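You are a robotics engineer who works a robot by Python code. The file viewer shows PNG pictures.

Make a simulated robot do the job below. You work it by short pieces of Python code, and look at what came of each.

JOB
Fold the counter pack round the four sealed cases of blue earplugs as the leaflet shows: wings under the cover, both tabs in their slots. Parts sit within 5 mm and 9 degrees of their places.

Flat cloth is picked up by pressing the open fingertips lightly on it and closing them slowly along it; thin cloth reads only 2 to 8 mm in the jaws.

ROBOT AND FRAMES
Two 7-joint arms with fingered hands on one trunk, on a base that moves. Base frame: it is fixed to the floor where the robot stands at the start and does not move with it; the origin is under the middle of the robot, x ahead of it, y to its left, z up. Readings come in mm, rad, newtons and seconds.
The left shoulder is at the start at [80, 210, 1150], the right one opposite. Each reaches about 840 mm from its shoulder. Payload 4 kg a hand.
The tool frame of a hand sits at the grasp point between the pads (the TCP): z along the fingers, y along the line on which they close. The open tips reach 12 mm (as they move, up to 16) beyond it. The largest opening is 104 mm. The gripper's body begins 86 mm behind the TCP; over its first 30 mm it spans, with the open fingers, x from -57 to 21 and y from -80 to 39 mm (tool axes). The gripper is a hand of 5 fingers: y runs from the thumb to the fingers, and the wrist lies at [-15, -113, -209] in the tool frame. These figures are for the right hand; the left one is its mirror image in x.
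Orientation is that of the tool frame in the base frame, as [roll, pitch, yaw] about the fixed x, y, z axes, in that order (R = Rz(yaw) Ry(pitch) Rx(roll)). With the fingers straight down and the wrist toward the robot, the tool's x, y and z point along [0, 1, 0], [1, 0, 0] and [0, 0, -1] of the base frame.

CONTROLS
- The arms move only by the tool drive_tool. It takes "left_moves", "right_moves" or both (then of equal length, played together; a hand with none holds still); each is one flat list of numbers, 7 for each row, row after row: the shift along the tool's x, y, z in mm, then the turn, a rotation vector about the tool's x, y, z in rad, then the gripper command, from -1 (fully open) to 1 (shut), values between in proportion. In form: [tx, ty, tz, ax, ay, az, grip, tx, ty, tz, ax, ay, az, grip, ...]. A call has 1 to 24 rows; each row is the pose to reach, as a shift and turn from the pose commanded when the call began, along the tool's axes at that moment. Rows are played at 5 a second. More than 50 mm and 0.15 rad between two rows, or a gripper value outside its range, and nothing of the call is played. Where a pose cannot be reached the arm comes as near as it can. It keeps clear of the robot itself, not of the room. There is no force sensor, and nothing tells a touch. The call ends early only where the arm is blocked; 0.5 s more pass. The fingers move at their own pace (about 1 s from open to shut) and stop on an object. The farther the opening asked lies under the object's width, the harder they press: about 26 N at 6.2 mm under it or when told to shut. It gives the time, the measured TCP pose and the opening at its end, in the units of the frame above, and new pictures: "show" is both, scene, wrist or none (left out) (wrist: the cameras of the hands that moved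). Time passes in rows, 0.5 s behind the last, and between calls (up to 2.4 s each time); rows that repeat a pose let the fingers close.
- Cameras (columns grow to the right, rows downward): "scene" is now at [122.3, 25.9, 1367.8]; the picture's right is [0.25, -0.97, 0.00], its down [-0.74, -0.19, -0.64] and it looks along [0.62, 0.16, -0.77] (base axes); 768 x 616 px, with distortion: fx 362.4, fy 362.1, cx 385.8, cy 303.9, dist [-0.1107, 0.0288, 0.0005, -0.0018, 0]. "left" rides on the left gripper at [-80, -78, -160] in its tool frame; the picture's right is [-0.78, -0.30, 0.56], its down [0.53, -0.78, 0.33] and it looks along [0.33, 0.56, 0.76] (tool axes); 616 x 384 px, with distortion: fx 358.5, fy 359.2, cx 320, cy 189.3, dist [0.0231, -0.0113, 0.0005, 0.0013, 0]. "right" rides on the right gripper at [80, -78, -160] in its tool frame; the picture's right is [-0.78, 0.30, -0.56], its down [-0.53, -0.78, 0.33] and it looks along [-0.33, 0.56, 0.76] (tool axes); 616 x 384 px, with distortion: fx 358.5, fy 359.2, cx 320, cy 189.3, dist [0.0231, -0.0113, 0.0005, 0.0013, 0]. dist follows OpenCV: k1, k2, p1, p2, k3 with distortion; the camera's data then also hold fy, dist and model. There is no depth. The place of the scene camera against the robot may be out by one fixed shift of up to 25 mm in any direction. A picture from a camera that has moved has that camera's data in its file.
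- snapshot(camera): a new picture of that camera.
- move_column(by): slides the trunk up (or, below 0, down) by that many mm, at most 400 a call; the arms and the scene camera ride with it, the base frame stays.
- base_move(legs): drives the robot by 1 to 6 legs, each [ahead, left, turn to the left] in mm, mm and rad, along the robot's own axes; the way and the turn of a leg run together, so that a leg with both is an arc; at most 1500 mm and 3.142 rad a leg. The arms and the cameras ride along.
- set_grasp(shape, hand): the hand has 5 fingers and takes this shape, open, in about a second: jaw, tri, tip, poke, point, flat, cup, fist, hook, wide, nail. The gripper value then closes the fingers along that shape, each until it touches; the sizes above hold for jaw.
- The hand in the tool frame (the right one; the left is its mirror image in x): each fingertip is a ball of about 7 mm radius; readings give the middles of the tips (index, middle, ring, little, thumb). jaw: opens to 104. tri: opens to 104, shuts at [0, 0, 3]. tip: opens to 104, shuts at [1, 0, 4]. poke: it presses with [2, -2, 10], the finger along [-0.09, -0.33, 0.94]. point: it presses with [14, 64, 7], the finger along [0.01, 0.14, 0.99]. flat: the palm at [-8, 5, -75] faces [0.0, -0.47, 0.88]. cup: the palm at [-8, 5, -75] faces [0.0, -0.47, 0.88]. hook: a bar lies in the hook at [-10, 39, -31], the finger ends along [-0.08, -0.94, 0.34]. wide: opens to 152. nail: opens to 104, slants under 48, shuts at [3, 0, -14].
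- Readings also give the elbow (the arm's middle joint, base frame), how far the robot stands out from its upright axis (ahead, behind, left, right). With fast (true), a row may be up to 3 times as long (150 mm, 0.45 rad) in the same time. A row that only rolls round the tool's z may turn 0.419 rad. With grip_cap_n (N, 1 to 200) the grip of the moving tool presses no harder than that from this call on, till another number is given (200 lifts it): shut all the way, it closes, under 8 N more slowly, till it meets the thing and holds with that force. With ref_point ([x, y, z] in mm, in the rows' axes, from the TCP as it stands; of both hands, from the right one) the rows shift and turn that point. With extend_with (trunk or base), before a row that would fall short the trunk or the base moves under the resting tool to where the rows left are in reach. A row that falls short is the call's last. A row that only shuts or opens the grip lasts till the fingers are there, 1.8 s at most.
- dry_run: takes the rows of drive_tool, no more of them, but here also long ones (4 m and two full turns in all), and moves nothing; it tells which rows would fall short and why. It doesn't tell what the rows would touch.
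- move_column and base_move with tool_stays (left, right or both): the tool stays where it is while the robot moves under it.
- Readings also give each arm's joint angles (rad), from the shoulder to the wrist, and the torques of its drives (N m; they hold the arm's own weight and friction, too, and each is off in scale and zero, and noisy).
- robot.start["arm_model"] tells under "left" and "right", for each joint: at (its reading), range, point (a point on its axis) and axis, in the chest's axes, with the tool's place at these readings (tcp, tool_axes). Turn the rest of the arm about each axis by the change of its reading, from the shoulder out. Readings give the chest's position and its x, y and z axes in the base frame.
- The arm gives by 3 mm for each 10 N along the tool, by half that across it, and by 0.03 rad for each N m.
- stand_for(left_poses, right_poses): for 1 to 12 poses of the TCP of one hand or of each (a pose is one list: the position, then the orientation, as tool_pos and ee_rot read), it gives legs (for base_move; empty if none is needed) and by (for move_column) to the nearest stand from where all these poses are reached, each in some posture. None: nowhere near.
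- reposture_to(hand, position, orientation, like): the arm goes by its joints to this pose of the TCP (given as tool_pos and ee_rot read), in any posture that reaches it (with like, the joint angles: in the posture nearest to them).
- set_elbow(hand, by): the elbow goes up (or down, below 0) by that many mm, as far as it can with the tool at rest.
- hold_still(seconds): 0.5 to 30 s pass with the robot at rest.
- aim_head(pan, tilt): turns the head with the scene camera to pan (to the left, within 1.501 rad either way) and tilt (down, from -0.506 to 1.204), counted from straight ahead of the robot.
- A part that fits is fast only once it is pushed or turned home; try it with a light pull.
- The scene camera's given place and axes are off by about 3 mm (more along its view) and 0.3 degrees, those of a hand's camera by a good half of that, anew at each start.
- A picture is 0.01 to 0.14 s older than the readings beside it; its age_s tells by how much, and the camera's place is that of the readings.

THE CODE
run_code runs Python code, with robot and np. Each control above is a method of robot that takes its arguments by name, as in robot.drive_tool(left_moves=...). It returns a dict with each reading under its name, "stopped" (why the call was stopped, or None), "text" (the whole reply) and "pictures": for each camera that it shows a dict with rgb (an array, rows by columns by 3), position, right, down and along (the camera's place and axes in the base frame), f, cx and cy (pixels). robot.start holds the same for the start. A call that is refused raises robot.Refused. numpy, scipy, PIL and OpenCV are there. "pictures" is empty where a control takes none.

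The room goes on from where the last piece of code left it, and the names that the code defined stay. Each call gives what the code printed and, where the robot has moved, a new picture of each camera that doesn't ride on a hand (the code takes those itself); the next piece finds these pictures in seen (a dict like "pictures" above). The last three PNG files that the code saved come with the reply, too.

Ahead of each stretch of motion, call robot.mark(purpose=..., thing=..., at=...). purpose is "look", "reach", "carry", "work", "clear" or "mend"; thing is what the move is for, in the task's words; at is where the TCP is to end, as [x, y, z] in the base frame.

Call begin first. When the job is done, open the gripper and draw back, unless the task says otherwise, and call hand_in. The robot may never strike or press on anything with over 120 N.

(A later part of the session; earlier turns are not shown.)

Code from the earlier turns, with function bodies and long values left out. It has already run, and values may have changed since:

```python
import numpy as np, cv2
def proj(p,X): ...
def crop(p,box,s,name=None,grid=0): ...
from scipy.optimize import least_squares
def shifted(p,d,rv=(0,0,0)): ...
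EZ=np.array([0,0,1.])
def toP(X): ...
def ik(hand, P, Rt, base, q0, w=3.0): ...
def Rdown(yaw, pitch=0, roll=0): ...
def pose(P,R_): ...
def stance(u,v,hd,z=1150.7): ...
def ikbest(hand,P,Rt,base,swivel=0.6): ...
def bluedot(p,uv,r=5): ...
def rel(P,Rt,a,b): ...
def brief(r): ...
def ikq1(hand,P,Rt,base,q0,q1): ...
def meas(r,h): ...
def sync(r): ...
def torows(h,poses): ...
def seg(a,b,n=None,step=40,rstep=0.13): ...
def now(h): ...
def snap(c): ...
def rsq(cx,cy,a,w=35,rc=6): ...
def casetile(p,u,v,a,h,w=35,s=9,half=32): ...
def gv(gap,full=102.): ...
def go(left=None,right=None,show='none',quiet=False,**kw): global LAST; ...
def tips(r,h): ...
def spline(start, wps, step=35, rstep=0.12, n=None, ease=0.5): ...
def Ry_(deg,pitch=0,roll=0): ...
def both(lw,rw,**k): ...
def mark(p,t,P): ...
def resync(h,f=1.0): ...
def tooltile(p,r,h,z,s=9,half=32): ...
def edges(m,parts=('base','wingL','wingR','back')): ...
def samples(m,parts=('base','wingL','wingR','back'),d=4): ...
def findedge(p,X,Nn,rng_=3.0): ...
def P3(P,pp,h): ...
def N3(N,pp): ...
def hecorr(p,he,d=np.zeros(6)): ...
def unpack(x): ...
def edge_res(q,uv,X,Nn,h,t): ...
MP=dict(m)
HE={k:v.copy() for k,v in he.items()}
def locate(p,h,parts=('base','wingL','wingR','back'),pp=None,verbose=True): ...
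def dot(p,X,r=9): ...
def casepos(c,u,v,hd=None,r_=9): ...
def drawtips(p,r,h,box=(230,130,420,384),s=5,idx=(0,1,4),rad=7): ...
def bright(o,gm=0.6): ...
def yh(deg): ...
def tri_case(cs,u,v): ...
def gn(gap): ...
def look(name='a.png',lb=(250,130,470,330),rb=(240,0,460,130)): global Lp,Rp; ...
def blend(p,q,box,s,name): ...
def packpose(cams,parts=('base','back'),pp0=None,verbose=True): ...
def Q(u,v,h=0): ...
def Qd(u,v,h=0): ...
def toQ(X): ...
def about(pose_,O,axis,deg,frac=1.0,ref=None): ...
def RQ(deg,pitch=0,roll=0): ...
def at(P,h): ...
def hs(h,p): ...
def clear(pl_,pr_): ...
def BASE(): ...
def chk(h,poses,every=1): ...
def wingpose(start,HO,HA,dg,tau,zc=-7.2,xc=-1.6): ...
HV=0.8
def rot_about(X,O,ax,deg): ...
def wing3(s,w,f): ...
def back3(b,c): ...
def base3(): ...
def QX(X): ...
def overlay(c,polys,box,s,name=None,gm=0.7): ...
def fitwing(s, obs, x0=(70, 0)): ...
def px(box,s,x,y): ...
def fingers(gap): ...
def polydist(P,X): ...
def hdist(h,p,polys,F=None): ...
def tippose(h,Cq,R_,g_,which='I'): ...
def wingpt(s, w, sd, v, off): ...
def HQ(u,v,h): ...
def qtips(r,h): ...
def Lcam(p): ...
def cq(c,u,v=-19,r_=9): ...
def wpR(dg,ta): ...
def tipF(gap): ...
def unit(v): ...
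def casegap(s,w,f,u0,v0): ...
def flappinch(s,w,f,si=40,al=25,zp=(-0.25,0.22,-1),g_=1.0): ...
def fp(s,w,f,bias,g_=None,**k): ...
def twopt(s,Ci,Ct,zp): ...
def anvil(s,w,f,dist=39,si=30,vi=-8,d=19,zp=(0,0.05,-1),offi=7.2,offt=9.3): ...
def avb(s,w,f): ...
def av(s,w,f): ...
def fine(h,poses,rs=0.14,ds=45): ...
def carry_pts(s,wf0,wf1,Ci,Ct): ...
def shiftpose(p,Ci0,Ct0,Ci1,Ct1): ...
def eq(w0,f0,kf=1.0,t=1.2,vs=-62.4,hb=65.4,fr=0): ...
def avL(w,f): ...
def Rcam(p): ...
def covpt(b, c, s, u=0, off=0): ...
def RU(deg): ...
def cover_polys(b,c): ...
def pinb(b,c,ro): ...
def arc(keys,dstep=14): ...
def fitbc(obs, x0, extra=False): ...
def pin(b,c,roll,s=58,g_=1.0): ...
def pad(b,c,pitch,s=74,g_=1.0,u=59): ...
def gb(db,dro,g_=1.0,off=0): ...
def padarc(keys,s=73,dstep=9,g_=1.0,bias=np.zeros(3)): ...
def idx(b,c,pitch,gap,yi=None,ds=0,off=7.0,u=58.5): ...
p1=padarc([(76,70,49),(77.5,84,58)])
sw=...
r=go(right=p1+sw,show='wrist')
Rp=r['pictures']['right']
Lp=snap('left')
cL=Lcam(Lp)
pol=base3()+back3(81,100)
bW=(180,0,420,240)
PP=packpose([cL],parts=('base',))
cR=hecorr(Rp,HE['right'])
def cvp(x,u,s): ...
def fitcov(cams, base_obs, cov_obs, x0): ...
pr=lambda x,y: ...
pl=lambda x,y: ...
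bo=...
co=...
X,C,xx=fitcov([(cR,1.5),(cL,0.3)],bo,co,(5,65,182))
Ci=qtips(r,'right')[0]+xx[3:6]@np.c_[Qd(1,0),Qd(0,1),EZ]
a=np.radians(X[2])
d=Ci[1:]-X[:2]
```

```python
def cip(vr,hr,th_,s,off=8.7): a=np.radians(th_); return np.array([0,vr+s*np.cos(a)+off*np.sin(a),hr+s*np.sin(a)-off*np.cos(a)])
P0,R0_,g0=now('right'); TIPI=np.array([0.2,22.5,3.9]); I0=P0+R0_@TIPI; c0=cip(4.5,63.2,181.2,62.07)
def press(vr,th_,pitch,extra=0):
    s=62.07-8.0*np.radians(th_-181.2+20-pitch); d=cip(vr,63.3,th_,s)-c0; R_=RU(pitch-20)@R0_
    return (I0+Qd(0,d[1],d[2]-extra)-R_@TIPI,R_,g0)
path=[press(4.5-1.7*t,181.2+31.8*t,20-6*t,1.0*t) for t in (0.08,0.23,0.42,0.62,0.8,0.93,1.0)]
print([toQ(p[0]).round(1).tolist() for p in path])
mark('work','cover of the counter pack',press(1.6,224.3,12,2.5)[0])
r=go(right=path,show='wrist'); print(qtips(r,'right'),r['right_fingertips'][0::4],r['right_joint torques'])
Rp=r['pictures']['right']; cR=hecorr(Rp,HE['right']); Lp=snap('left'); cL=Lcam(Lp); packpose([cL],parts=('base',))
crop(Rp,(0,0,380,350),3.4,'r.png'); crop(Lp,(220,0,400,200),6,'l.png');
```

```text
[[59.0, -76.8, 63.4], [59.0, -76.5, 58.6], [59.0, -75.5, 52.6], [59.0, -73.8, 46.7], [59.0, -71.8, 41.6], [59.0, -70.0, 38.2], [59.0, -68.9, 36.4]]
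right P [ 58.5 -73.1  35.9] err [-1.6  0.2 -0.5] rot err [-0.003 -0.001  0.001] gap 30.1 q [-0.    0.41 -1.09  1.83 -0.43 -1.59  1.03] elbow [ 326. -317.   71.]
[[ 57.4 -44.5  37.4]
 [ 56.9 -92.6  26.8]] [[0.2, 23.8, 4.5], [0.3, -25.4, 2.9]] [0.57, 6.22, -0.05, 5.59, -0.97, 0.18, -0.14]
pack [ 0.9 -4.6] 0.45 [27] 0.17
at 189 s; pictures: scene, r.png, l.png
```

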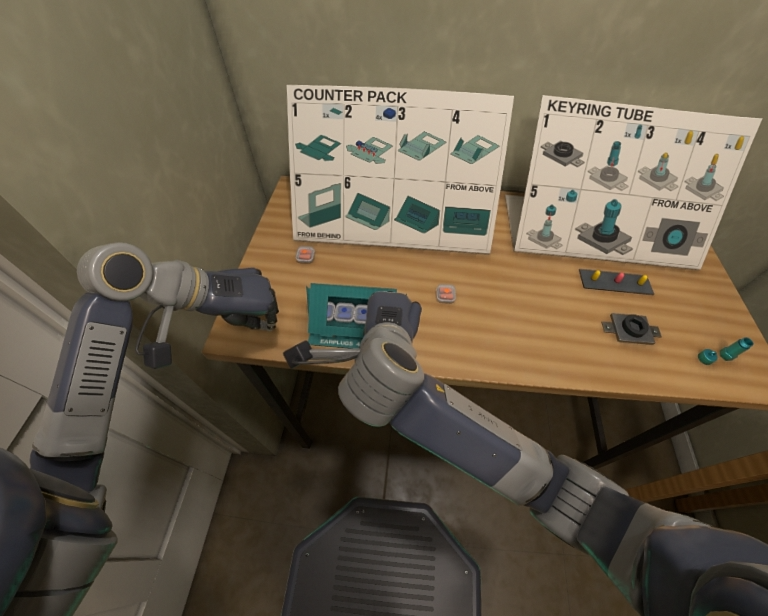

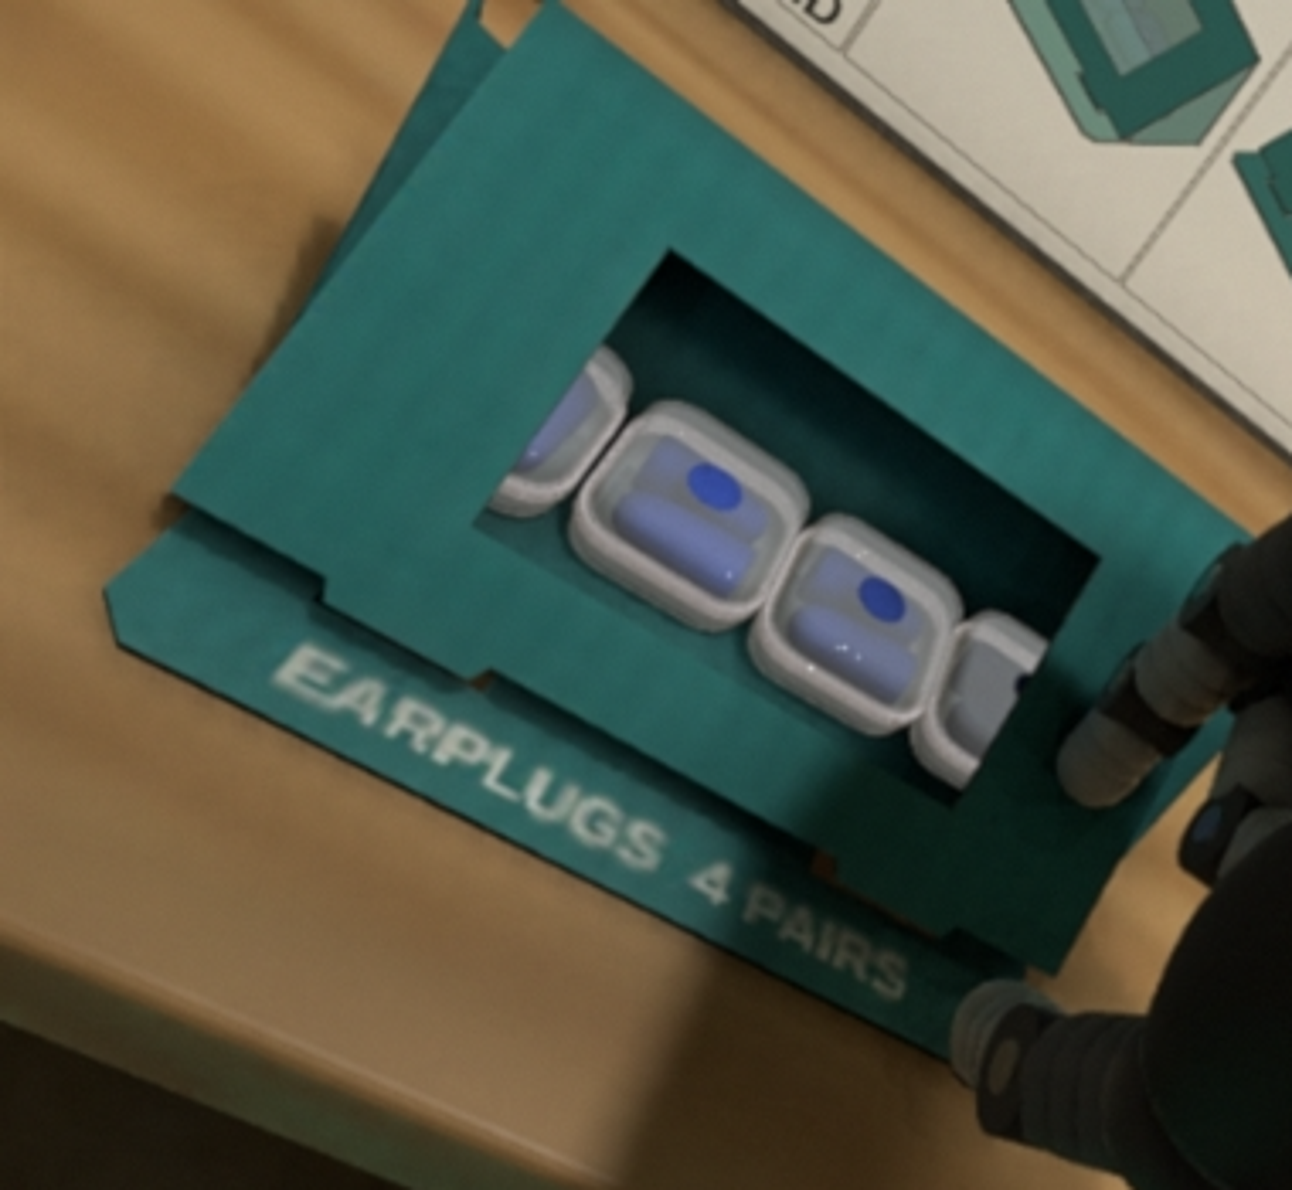

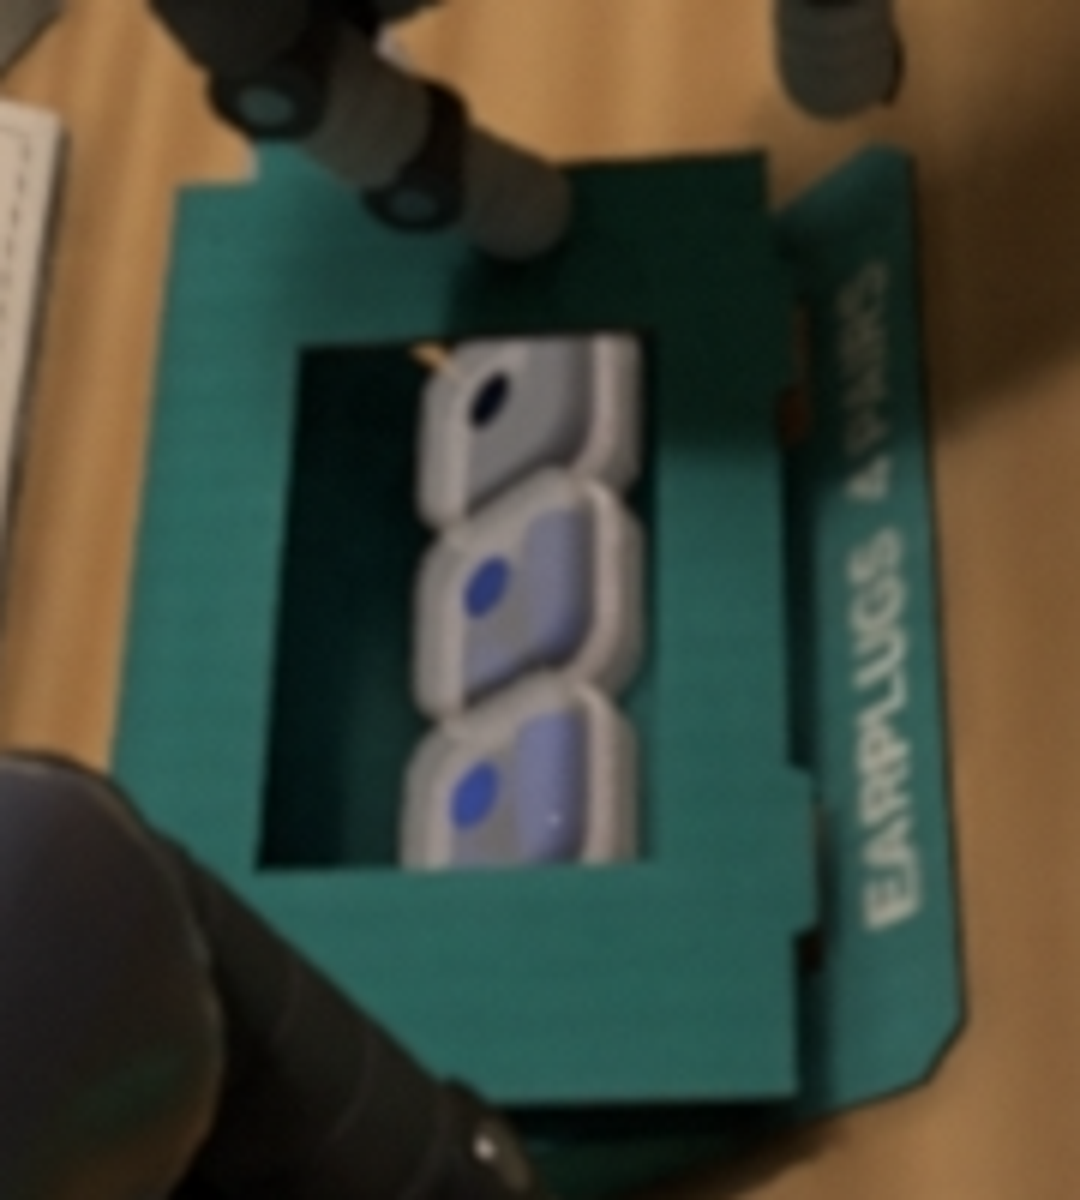

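```python
PP=packpose([cL],parts=('base',)); UA=Qd(1,0)
pr=lambda x,y:px((0,0),3.4,x,y)
bo=[(0,(-74,-78.6),pr(104,591)),(0,(-68,-84.6),pr(118,641))]
co=[(0,(-75,87.8),pr(172,493)),(0,(75,87.8),pr(1057,975)),(0,(-42.9,19.3),pr(669,247)),(0,(42.9,19.3),pr(1102,557)),(0,(-42.9,70.8),pr(471,524)),(0,(42.9,70.8),pr(956,807)),
    (1,(75,0),pl(177,188)),(1,(-75,87.8),pl(798,1097)),(1,(75,87.8),pl(767,150)),(1,(42.9,19.3),pl(299,347)),(1,(-42.9,19.3),pl(254,873)),(1,(42.9,70.8),pl(657,328)),(1,(-42.9,70.8),pl(657,862))]
X,C,xx=fitcov([(cR,1.5),(cL,0.3)],bo,co,(2.8,63.3,213))
Ci=qtips(r,'right')[0]+xx[3:6]@np.c_[Qd(1,0),Qd(0,1),EZ]; a=np.radians(X[2]); d=Ci[1:]-X[:2]
print('index',Ci,'s',d@[np.cos(a),np.sin(a)],'off',d@[np.sin(a),-np.cos(a)],'b',np.degrees(np.arctan2(X[1],X[0]-HV)),np.hypot(X[1],X[0]-HV),'tab',cvp(X,0,91.3))
```

```text
pack [ 0.9 -4.6] 0.45 [27] 0.17
ridge v,h,theta [  2.   62.9 218.8] cam d [array([-0.7, -1.6,  0.4]), array([-0.2,  0.1, -0. ])] res [-0.  -0.7  0.4  0.9 -0.6  0.4 -1.2  1.3  0.5 -0.6  0.2 -0.9  0.9 -0.1
 -0.5 -0.   0.5 -0.1  0.3 -0.4  1.1  0.  -0.9  0.4 -0.7  0.7 -0.2  0.1
 -0.2  0.2]
index [ 56.4407548  -46.39343084  37.84257686] s 53.38305586762373 off 10.853020975992834 b 88.91493367545421 62.883889680508204 tab [  0.         -69.11757516   5.60756513]
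at 189 s; pictures: none, as the robot has not moved
```

```python
P0,R0_,g0=now('right')
path=[(P0+Qd(0.3,4.3*t,-3.9*t),R0_,g0) for t in (0.4,0.8,1.0)]
mark('work','tabs of the cover',path[-1][0])
r=go(right=path,show='wrist'); print(qtips(r,'right'),r['right_fingertips'][0::4],r['right_joint torques'])
Rp=r['pictures']['right']; cR=hecorr(Rp,HE['right']); Lp=snap('left'); cL=Lcam(Lp); packpose([cL],parts=('base',))
crop(Rp,(0,0,380,350),3.4,'r.png'); crop(Lp,(220,0,400,200),6,'l.png');
```

```text
right P [ 59.9 -68.3  30.8] err [-0.5  0.7 -1.7] rot err [-0.003 -0.001  0.001] gap 35.9 q [ 0.    0.41 -1.09  1.82 -0.43 -1.57  1.03] elbow [ 328. -318.   70.]
[[ 58.5 -39.8  33.5]
 [ 58.  -88.1  21.7]] [[0.3, 24.3, 3.3], [0.3, -25.4, 2.9]] [0.09, 6.18, -0.36, 5.61, -1.04, 0.34, -0.24]
pack [ -9.1 -11.3] 6.1 [5] 0.07
at 190 s; pictures: scene, r.png, l.png
```

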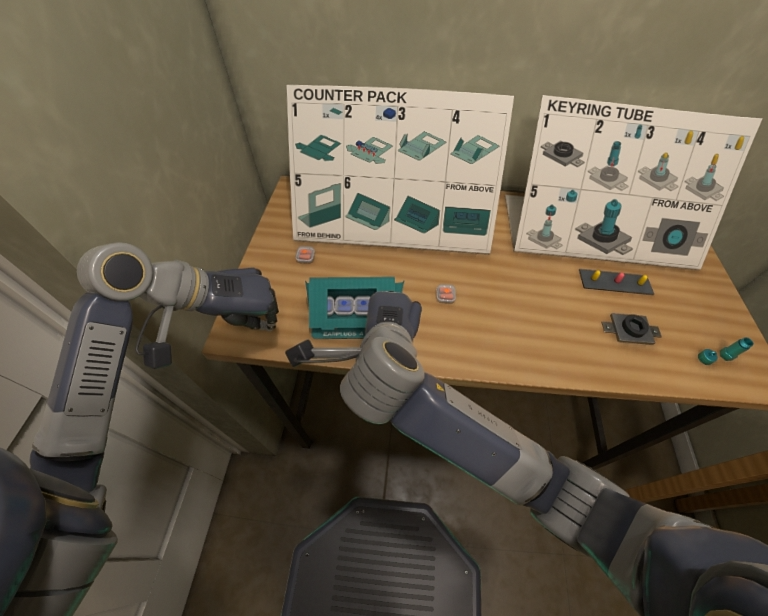

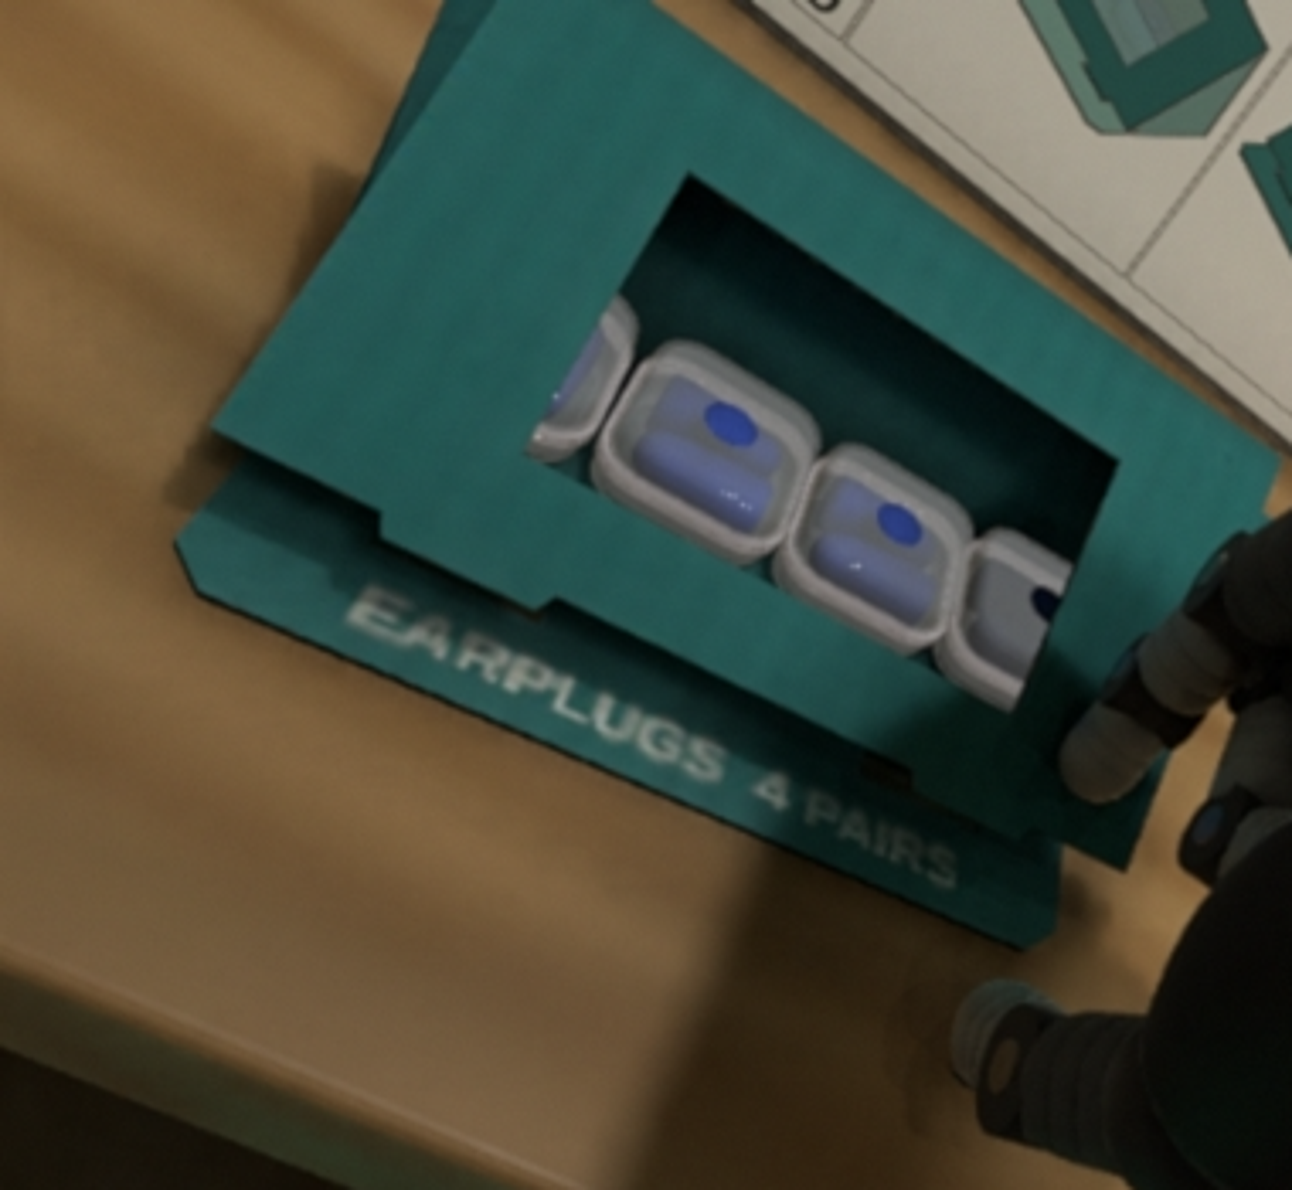

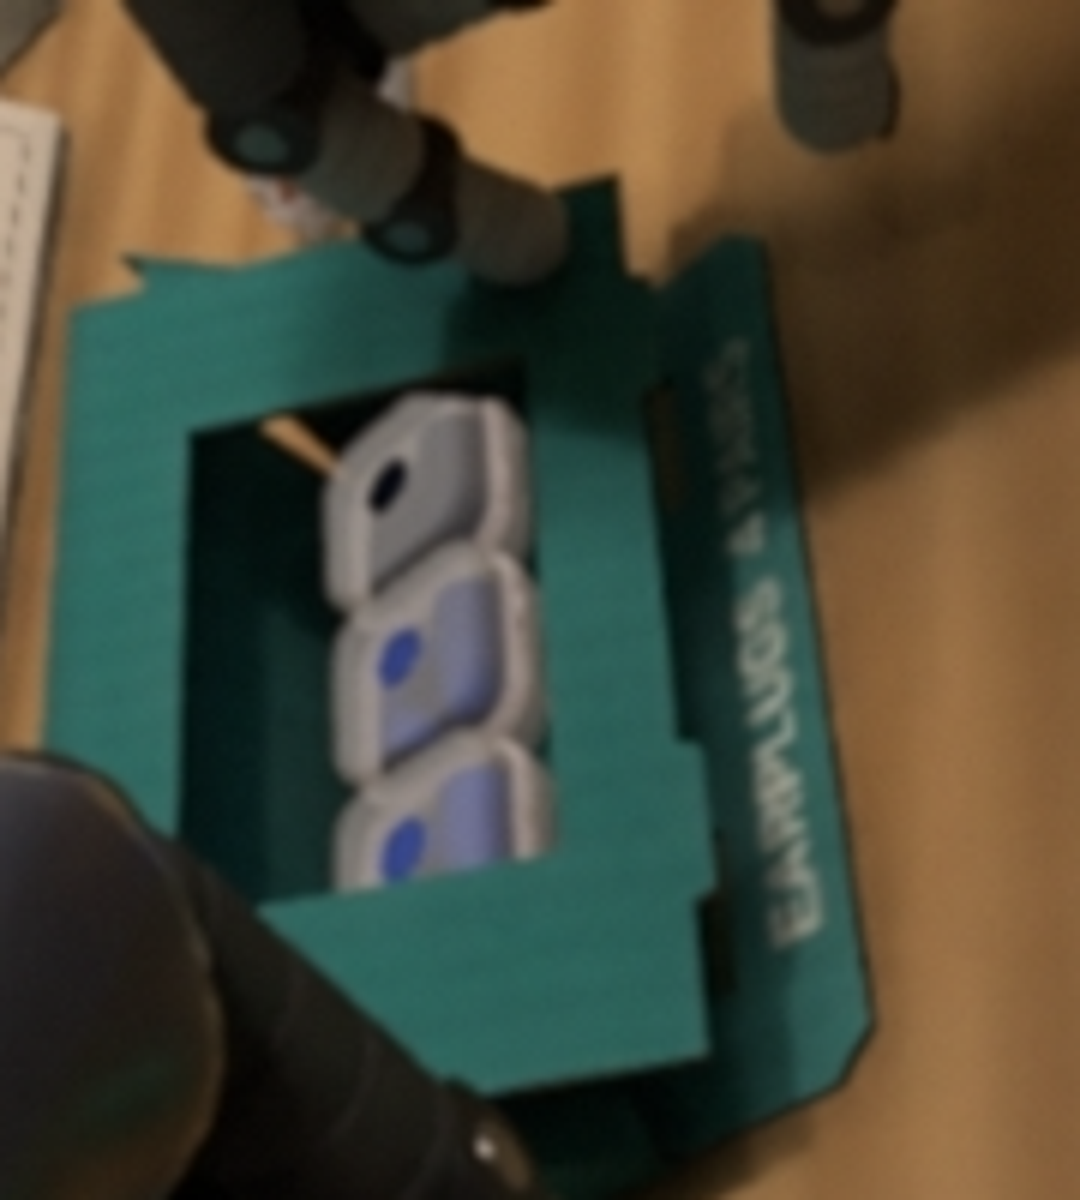

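```python
Rp=snap('right'); Lp=snap('left'); cR=hecorr(Rp,HE['right']); cL=Lcam(Lp)
crop(Rp,(0,0,400,350),3.2,'r.png'); crop(Lp,(200,0,400,200),6,'l.png'); crop(snap('scene'),(270,250,450,370),7,'s.png')
```

```text
at 190 s; pictures: r.png, l.png, s.png
```

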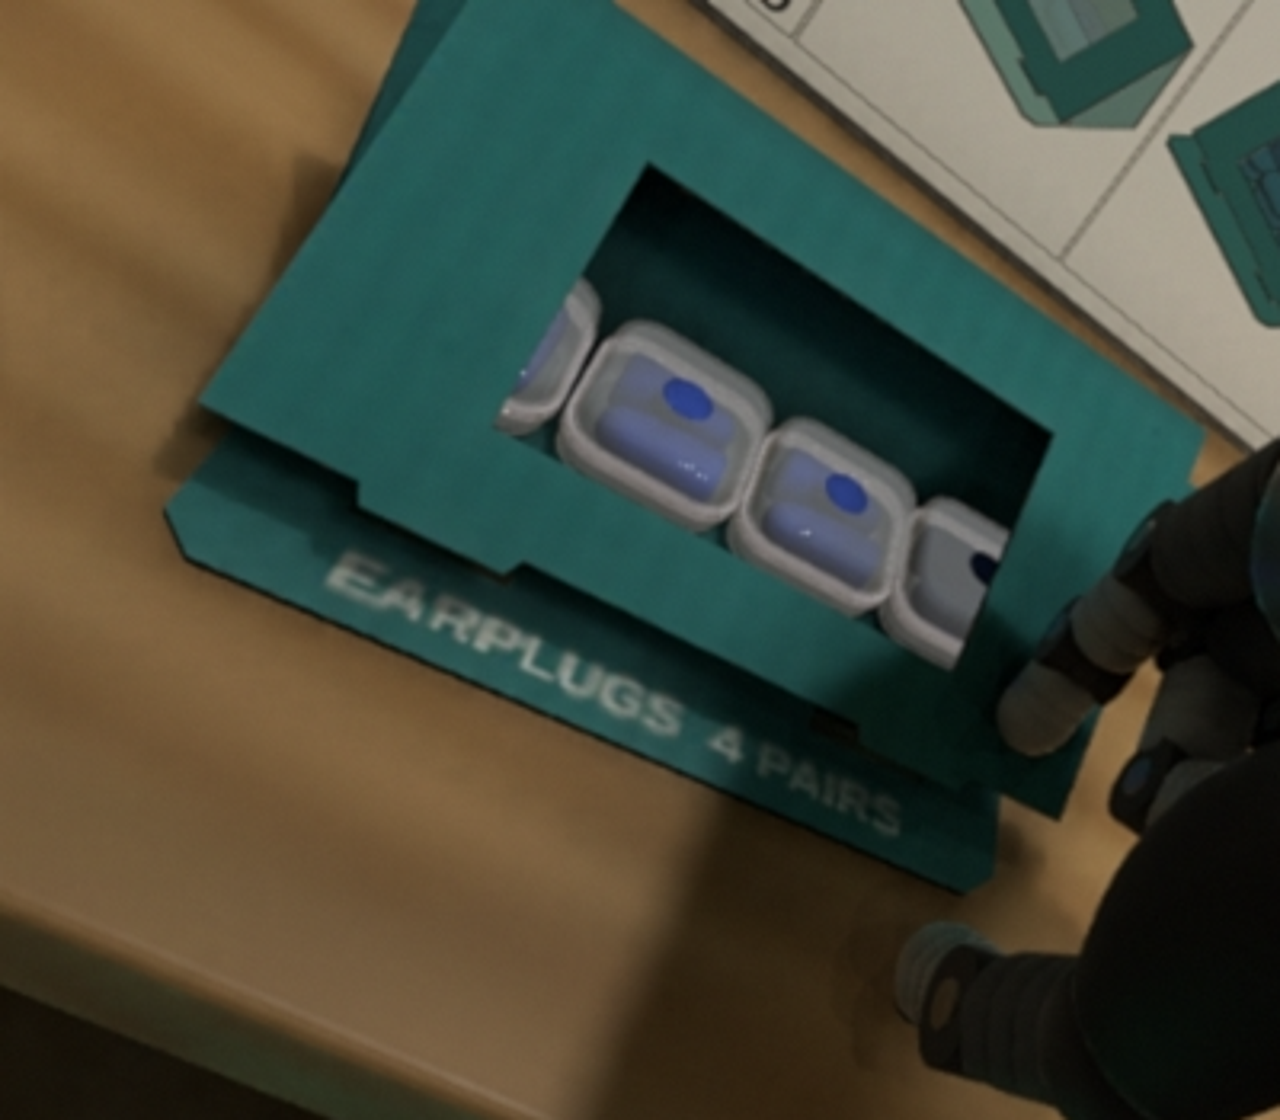

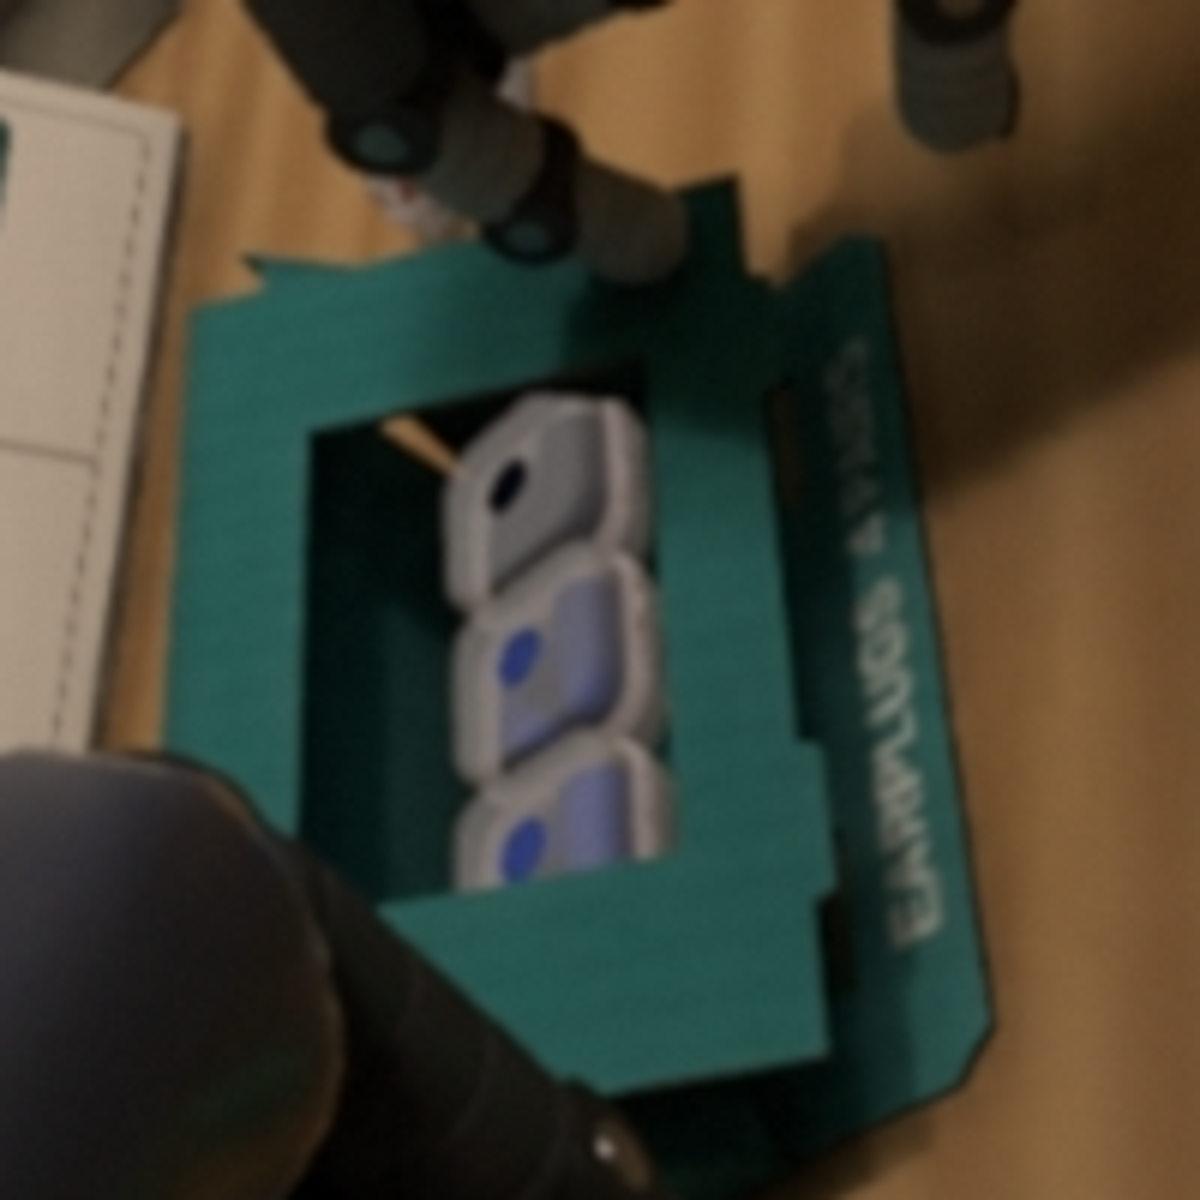

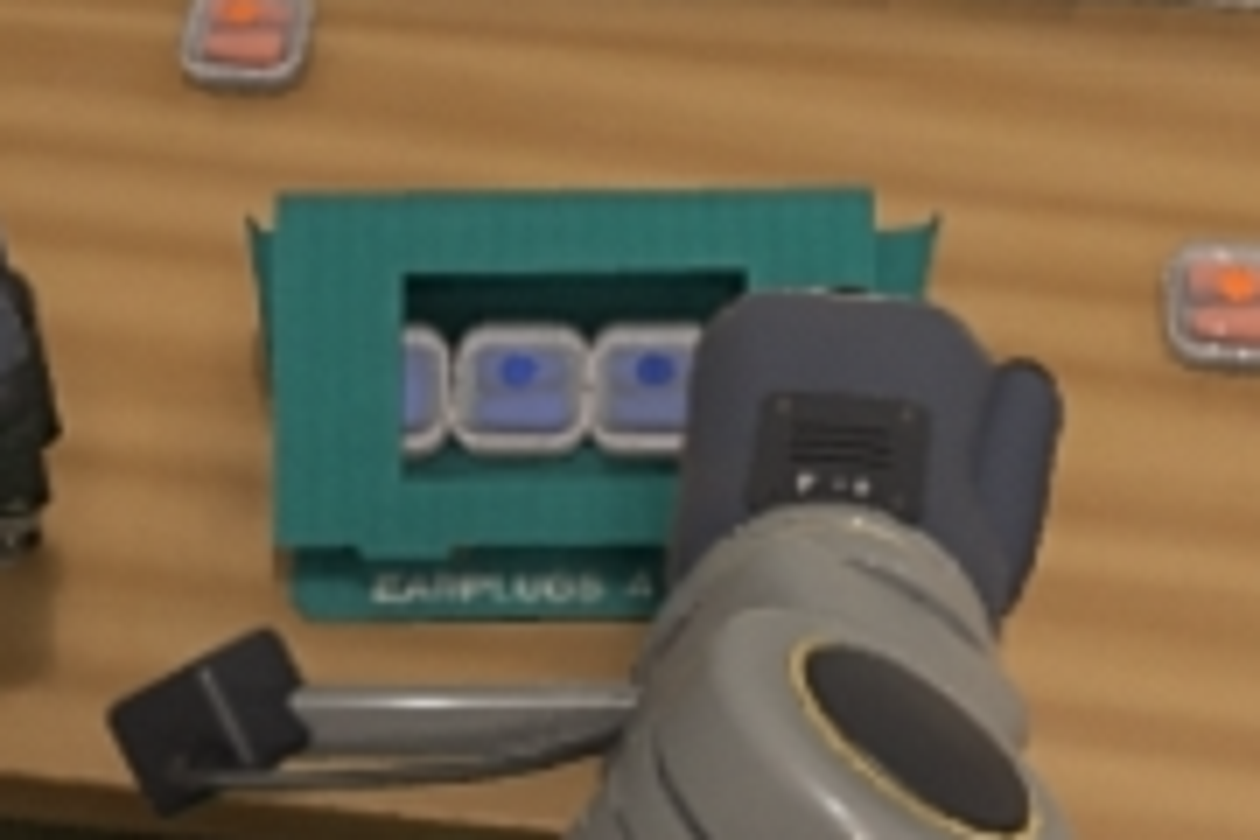

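```python
pr=lambda x,y:px((0,0),3.2,x,y); pl=lambda x,y:px((200,0),6,x,y)
def fitpp(obs,pp0):
    o=least_squares(lambda x:np.concatenate([proj(c,P3(np.array([p],float),x,0))[0]-uv for c,p,uv in obs]),pp0,x_scale=[1,1,.01]); print('pp',o.x[:2].round(1),np.degrees(o.x[2]).round(2),o.fun.round(1)); return o.x
PPold=PP.copy()
pp=fitpp([(cL,(-74,-78.6),pl(962,1080)),(cL,(-68,-84.6),pl(992,1025)),(cL,(68,-84.6),pl(882,240)),(cL,(74,-78.6),pl(845,236))],PP)
PP=packpose([cL],parts=('base',),pp0=pp); UA=Qd(1,0)
bo=[(0,(-74,-78.6),pr(165,510)),(0,(-68,-84.6),pr(186,556)),(0,(68,-84.6),pr(962,890)),(0,(74,-78.6),pr(992,873))]
co=[(0,(-75,87.8),pr(199,402)),(0,(75,87.8),pr(1061,820)),(0,(-42.9,19.3),pr(648,162)),(0,(42.9,19.3),pr(1054,433)),(0,(-42.9,70.8),pr(493,428)),(0,(42.9,70.8),pr(953,672)),(0,(75,0),pr(1206,428)),
    (1,(75,0),pl(191,314)),(1,(-75,87.8),pl(830,1053)),(1,(75,87.8),pl(737,175)),(1,(42.9,19.3),pl(310,434)),(1,(42.9,70.8),pl(645,355)),(1,(-42.9,70.8),pl(679,856))]
X,C,xx=fitcov([(cR,1.5),(cL,0.3)],bo,co,(4,63,213))
Ci=qtips(r,'right')[0]+xx[3:6]@np.c_[Qd(1,0),Qd(0,1),EZ]; a=np.radians(X[2]); d=Ci[1:]-X[:2]
print('index',Ci,'s',d@[np.cos(a),np.sin(a)],'off',d@[np.sin(a),-np.cos(a)],'b',np.degrees(np.arctan2(X[1],X[0]-HV)),np.hypot(X[1],X[0]-HV),'tab',cvp(X,0,91.3))
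print(fitwing(1,[(cL,'W',1,pl(243,255))],(70,90))[0])
Sp=snap('scene'); overlay(cL,list(wing3(1,68,90))+base3(),(200,0,400,200),6,'l.png');
```

```text
pp [-5.1 14.8] 6.68 [-0.2  0.8  0.3 -0.5 -0.4 -0.3  0.1 -0.2]
pack [-4.6 15. ] 6.49 [20] 0.23
ridge v,h,theta [  1.   63.3 210.3] cam d [array([-1.5, -1.5,  0.8]), array([ 0. , -0. ,  0.1])] res [ 0.3 -0.6  0.8  0.3  0.9  0.7  0.1  0.8 -0.6  1.2 -1.1  0.7 -0.1 -0.9
 -0.2 -0.8  0.1 -1.3  0.3 -1.2 -0.8  1.2  0.2 -0.4  0.5  0.3  0.9 -0.5
 -0.9  0.5 -0.5  0.2 -0.5 -0.3]
index [ 55.66579233 -67.31641696  34.29827683] s 73.66045961321979 off 9.428455208052377 b 89.78870578295073 63.33385209367027 tab [  0.         -77.78643619  17.25633298]
[71.5 90. ]
at 190 s; pictures: l.png
```

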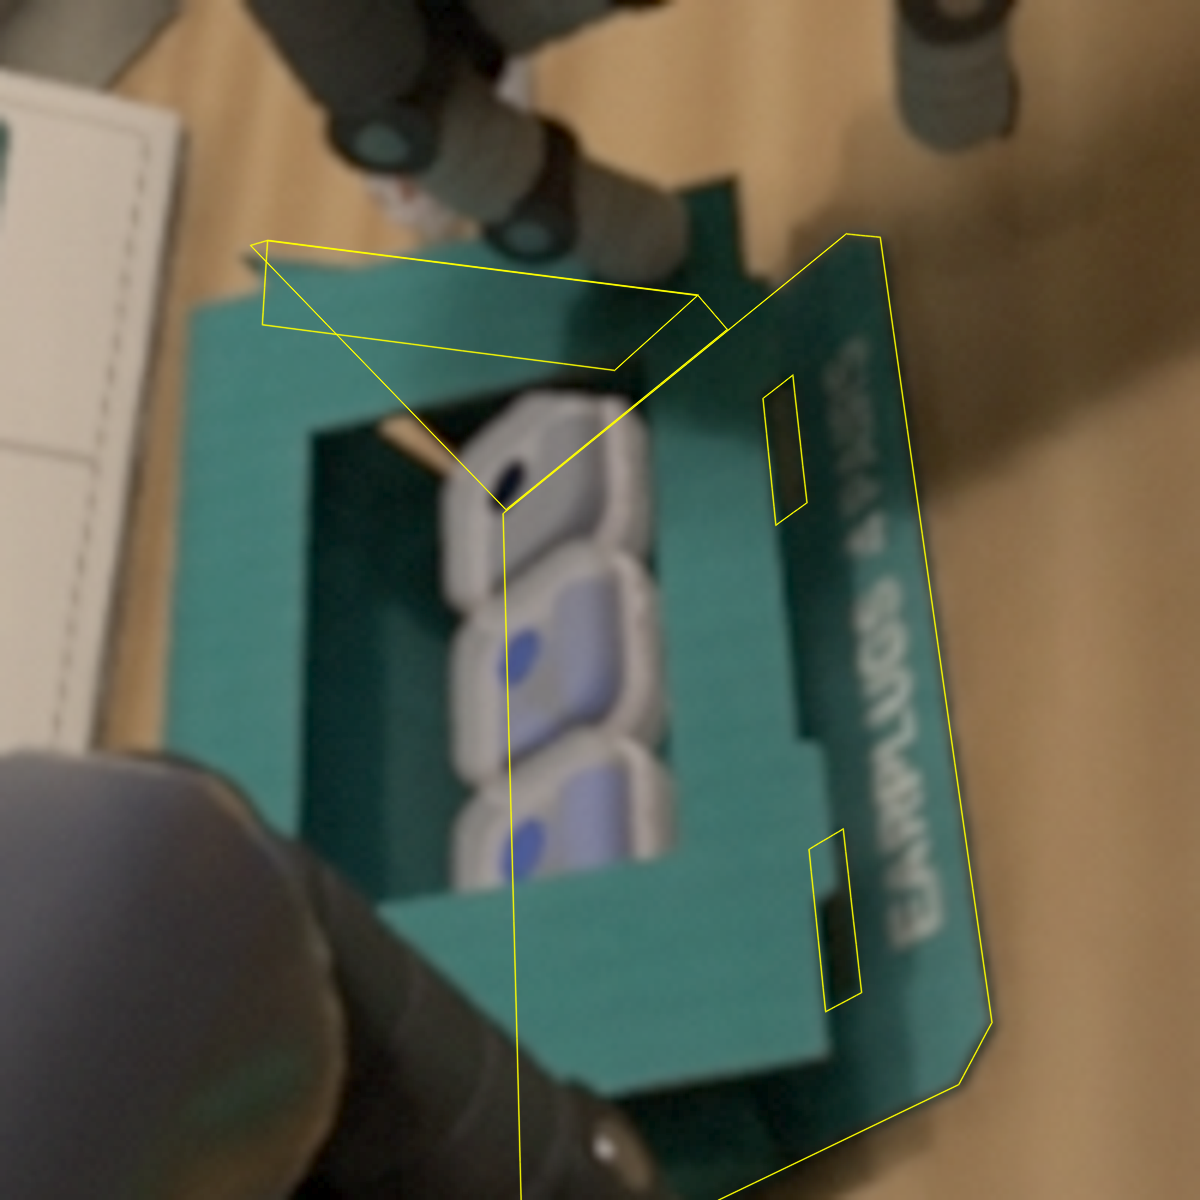

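```python
def cpolys(X):
    def R4(u0,u1,s0,s1): return np.array([cvp(X,u0,s0),cvp(X,u1,s0),cvp(X,u1,s1),cvp(X,u0,s1)])
    return dict(back=np.array([[-75,1.5,0],[75,1.5,0],[75,X[0],X[1]],[-75,X[0],X[1]]],float),cover=R4(-75,75,0,87.8))
WL=list(wing3(-1,80,90)); WR=list(wing3(1,71.5,92)); PK=list(cpolys(X).values())+WL+WR
Rs=RU(-9)@RQ(-90); gs=gn(50)
stop=(Q(24,10.0,12.5)-Rs@np.array([-0.4,0,3.3]),Rs,gs)
pre=(stop[0]+Qd(0,9,4),Rs,gs)
lw=[(Q(-128,-30,70),RU(5)@RQ(-80),0.8),(Q(-75,32,82),RU(-3)@RQ(-88),gn(35)),(Q(10,34,52),Rs,gs),pre]
lp=spline(now('left'),lw,step=28)
print(toQ(now('left')[0]).round(),len(lp))
for p in lp+[stop]:
    F=tipF((1-p[2])*52); S_,rr=hs('left',p); Pw=toP(S_)
    print(toQ(p[0]).round(),clear(p,now('right')),min(hdist('left',p,PK,F).items(),key=lambda k:k[1]),'wall',round((Pw[:,0]-rr).min()+318),'orange',round((np.linalg.norm(Pw-[-125,110,9],axis=1)-rr).min()-25))
print(hdist('left',stop,PK,tipF(50)))
chk('left',lp+[stop],3)
```

```text
[-141.  -85.   48.] 12
[-140.  -72.   54.] (105, (0, 0)) ('I', 53) wall 16 orange 144
[-137.  -55.   62.] (108, (0, 0)) ('I', 48) wall 18 orange 133
[-130.  -35.   69.] (115, (0, 0)) ('I', 37) wall 22 orange 120
[-118.  -13.   74.] (115, (10, 9)) ('I', 18) wall 30 orange 108
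[-100.   10.   79.] (111, (10, 9)) ('I', 10) wall 44 orange 100
[-80.  29.  82.] (109, (10, 10)) ('I', 25) wall 60 orange 99
[-58.  38.  80.] (102, (10, 10)) ('I', 32) wall 79 orange 93
[-29.  40.  72.] (89, (10, 10)) ('T', 31) wall 107 orange 86
[-3. 38. 61.] (78, (10, 10)) ('T', 28) wall 133 orange 86
[13. 33. 49.] (71, (10, 10)) ('I', 23) wall 149 orange 88
[20. 26. 34.] (66, (10, 10)) ('T', 16) wall 157 orange 88
[24. 20. 20.] (58, (9, 10)) ('I', 10) wall 161 orange 87
[24. 11. 16.] (48, (9, 10)) ('I', 1) wall 162 orange 92
{'I': 1, 'T': 1, 'M': 17, 'R': 34, 'L': 49, 'B': 21}
[-140.  -72.   54.] z [-0.    0.15 -0.99] q [ 1.31  0.69 -1.17  1.82  1.25 -1.54 -1.02] e 0.0 elb [-292. -390.  114.] clear (105, (0, 0))
[-118.  -13.   74.] z [-0.01  0.06 -1.  ] q [ 0.97  0.94 -1.06  1.5   1.39 -1.55 -1.  ] e 0.0 elb [-312. -301.  164.] clear (115, (10, 9))
[-58.  38.  80.] z [ 0.01 -0.08 -1.  ] q [ 0.61  1.12 -1.01  1.08  1.51 -1.58 -1.07] e 0.0 elb [-274. -214.  210.] clear (102, (10, 10))
[13. 33. 49.] z [ 0.02 -0.16 -0.99] q [ 0.43  1.1  -1.02  0.95  1.51 -1.5  -1.03] e 0.0 elb [-232. -189.  205.] clear (71, (10, 10))
[24. 11. 16.] z [ 0.02 -0.16 -0.99] q [ 0.45  1.01 -1.06  1.03  1.47 -1.44 -1.01] e 0.0 elb [-232. -205.  183.] clear (48, (9, 10))
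[24. 11. 16.] z [ 0.02 -0.16 -0.99] q [ 0.45  1.01 -1.06  1.03  1.47 -1.44 -1.01] e 0.0 elb [-232. -205.  183.] clear (48, (9, 10))
at 190 s; pictures: none, as the robot has not moved
```

```python
mark('mend','back of the counter pack',stop[0])
lp=spline(now('left'),lw[:3]+[pre,(stop[0]+Qd(0,1.5,-1),Rs,gs)],step=26,ease=0.7)
r=go(left=lp,show='wrist'); print(len(lp),qtips(r,'left'),qtips(r,'right'))
Lp=r['pictures']['left']; Rp=snap('right'); cL=hecorr(Lp,HE['left'])
pol=base3()+list(cpolys(X).values())+WL
overlay(cL,pol,(0,0,616,384),2,'l.png'); crop(Rp,(0,0,400,350),3.2,'r.png');
```

```text
left P [17.  29.6 15.4] err [-0.9 -0.4  0.7] rot err [-0.002 -0.001 -0.001] gap 49.4 q [ 0.43  1.03 -1.08  1.    1.49 -1.43 -1.02] elbow [-231. -208.  187.]
13 [[55.  10.7 11.2]
 [-9.6 10.4 12.4]] [[  58.1  -66.6   32.4]
 [  51.5 -114.2   21.9]]
at 193 s; pictures: scene, l.png, r.png
```

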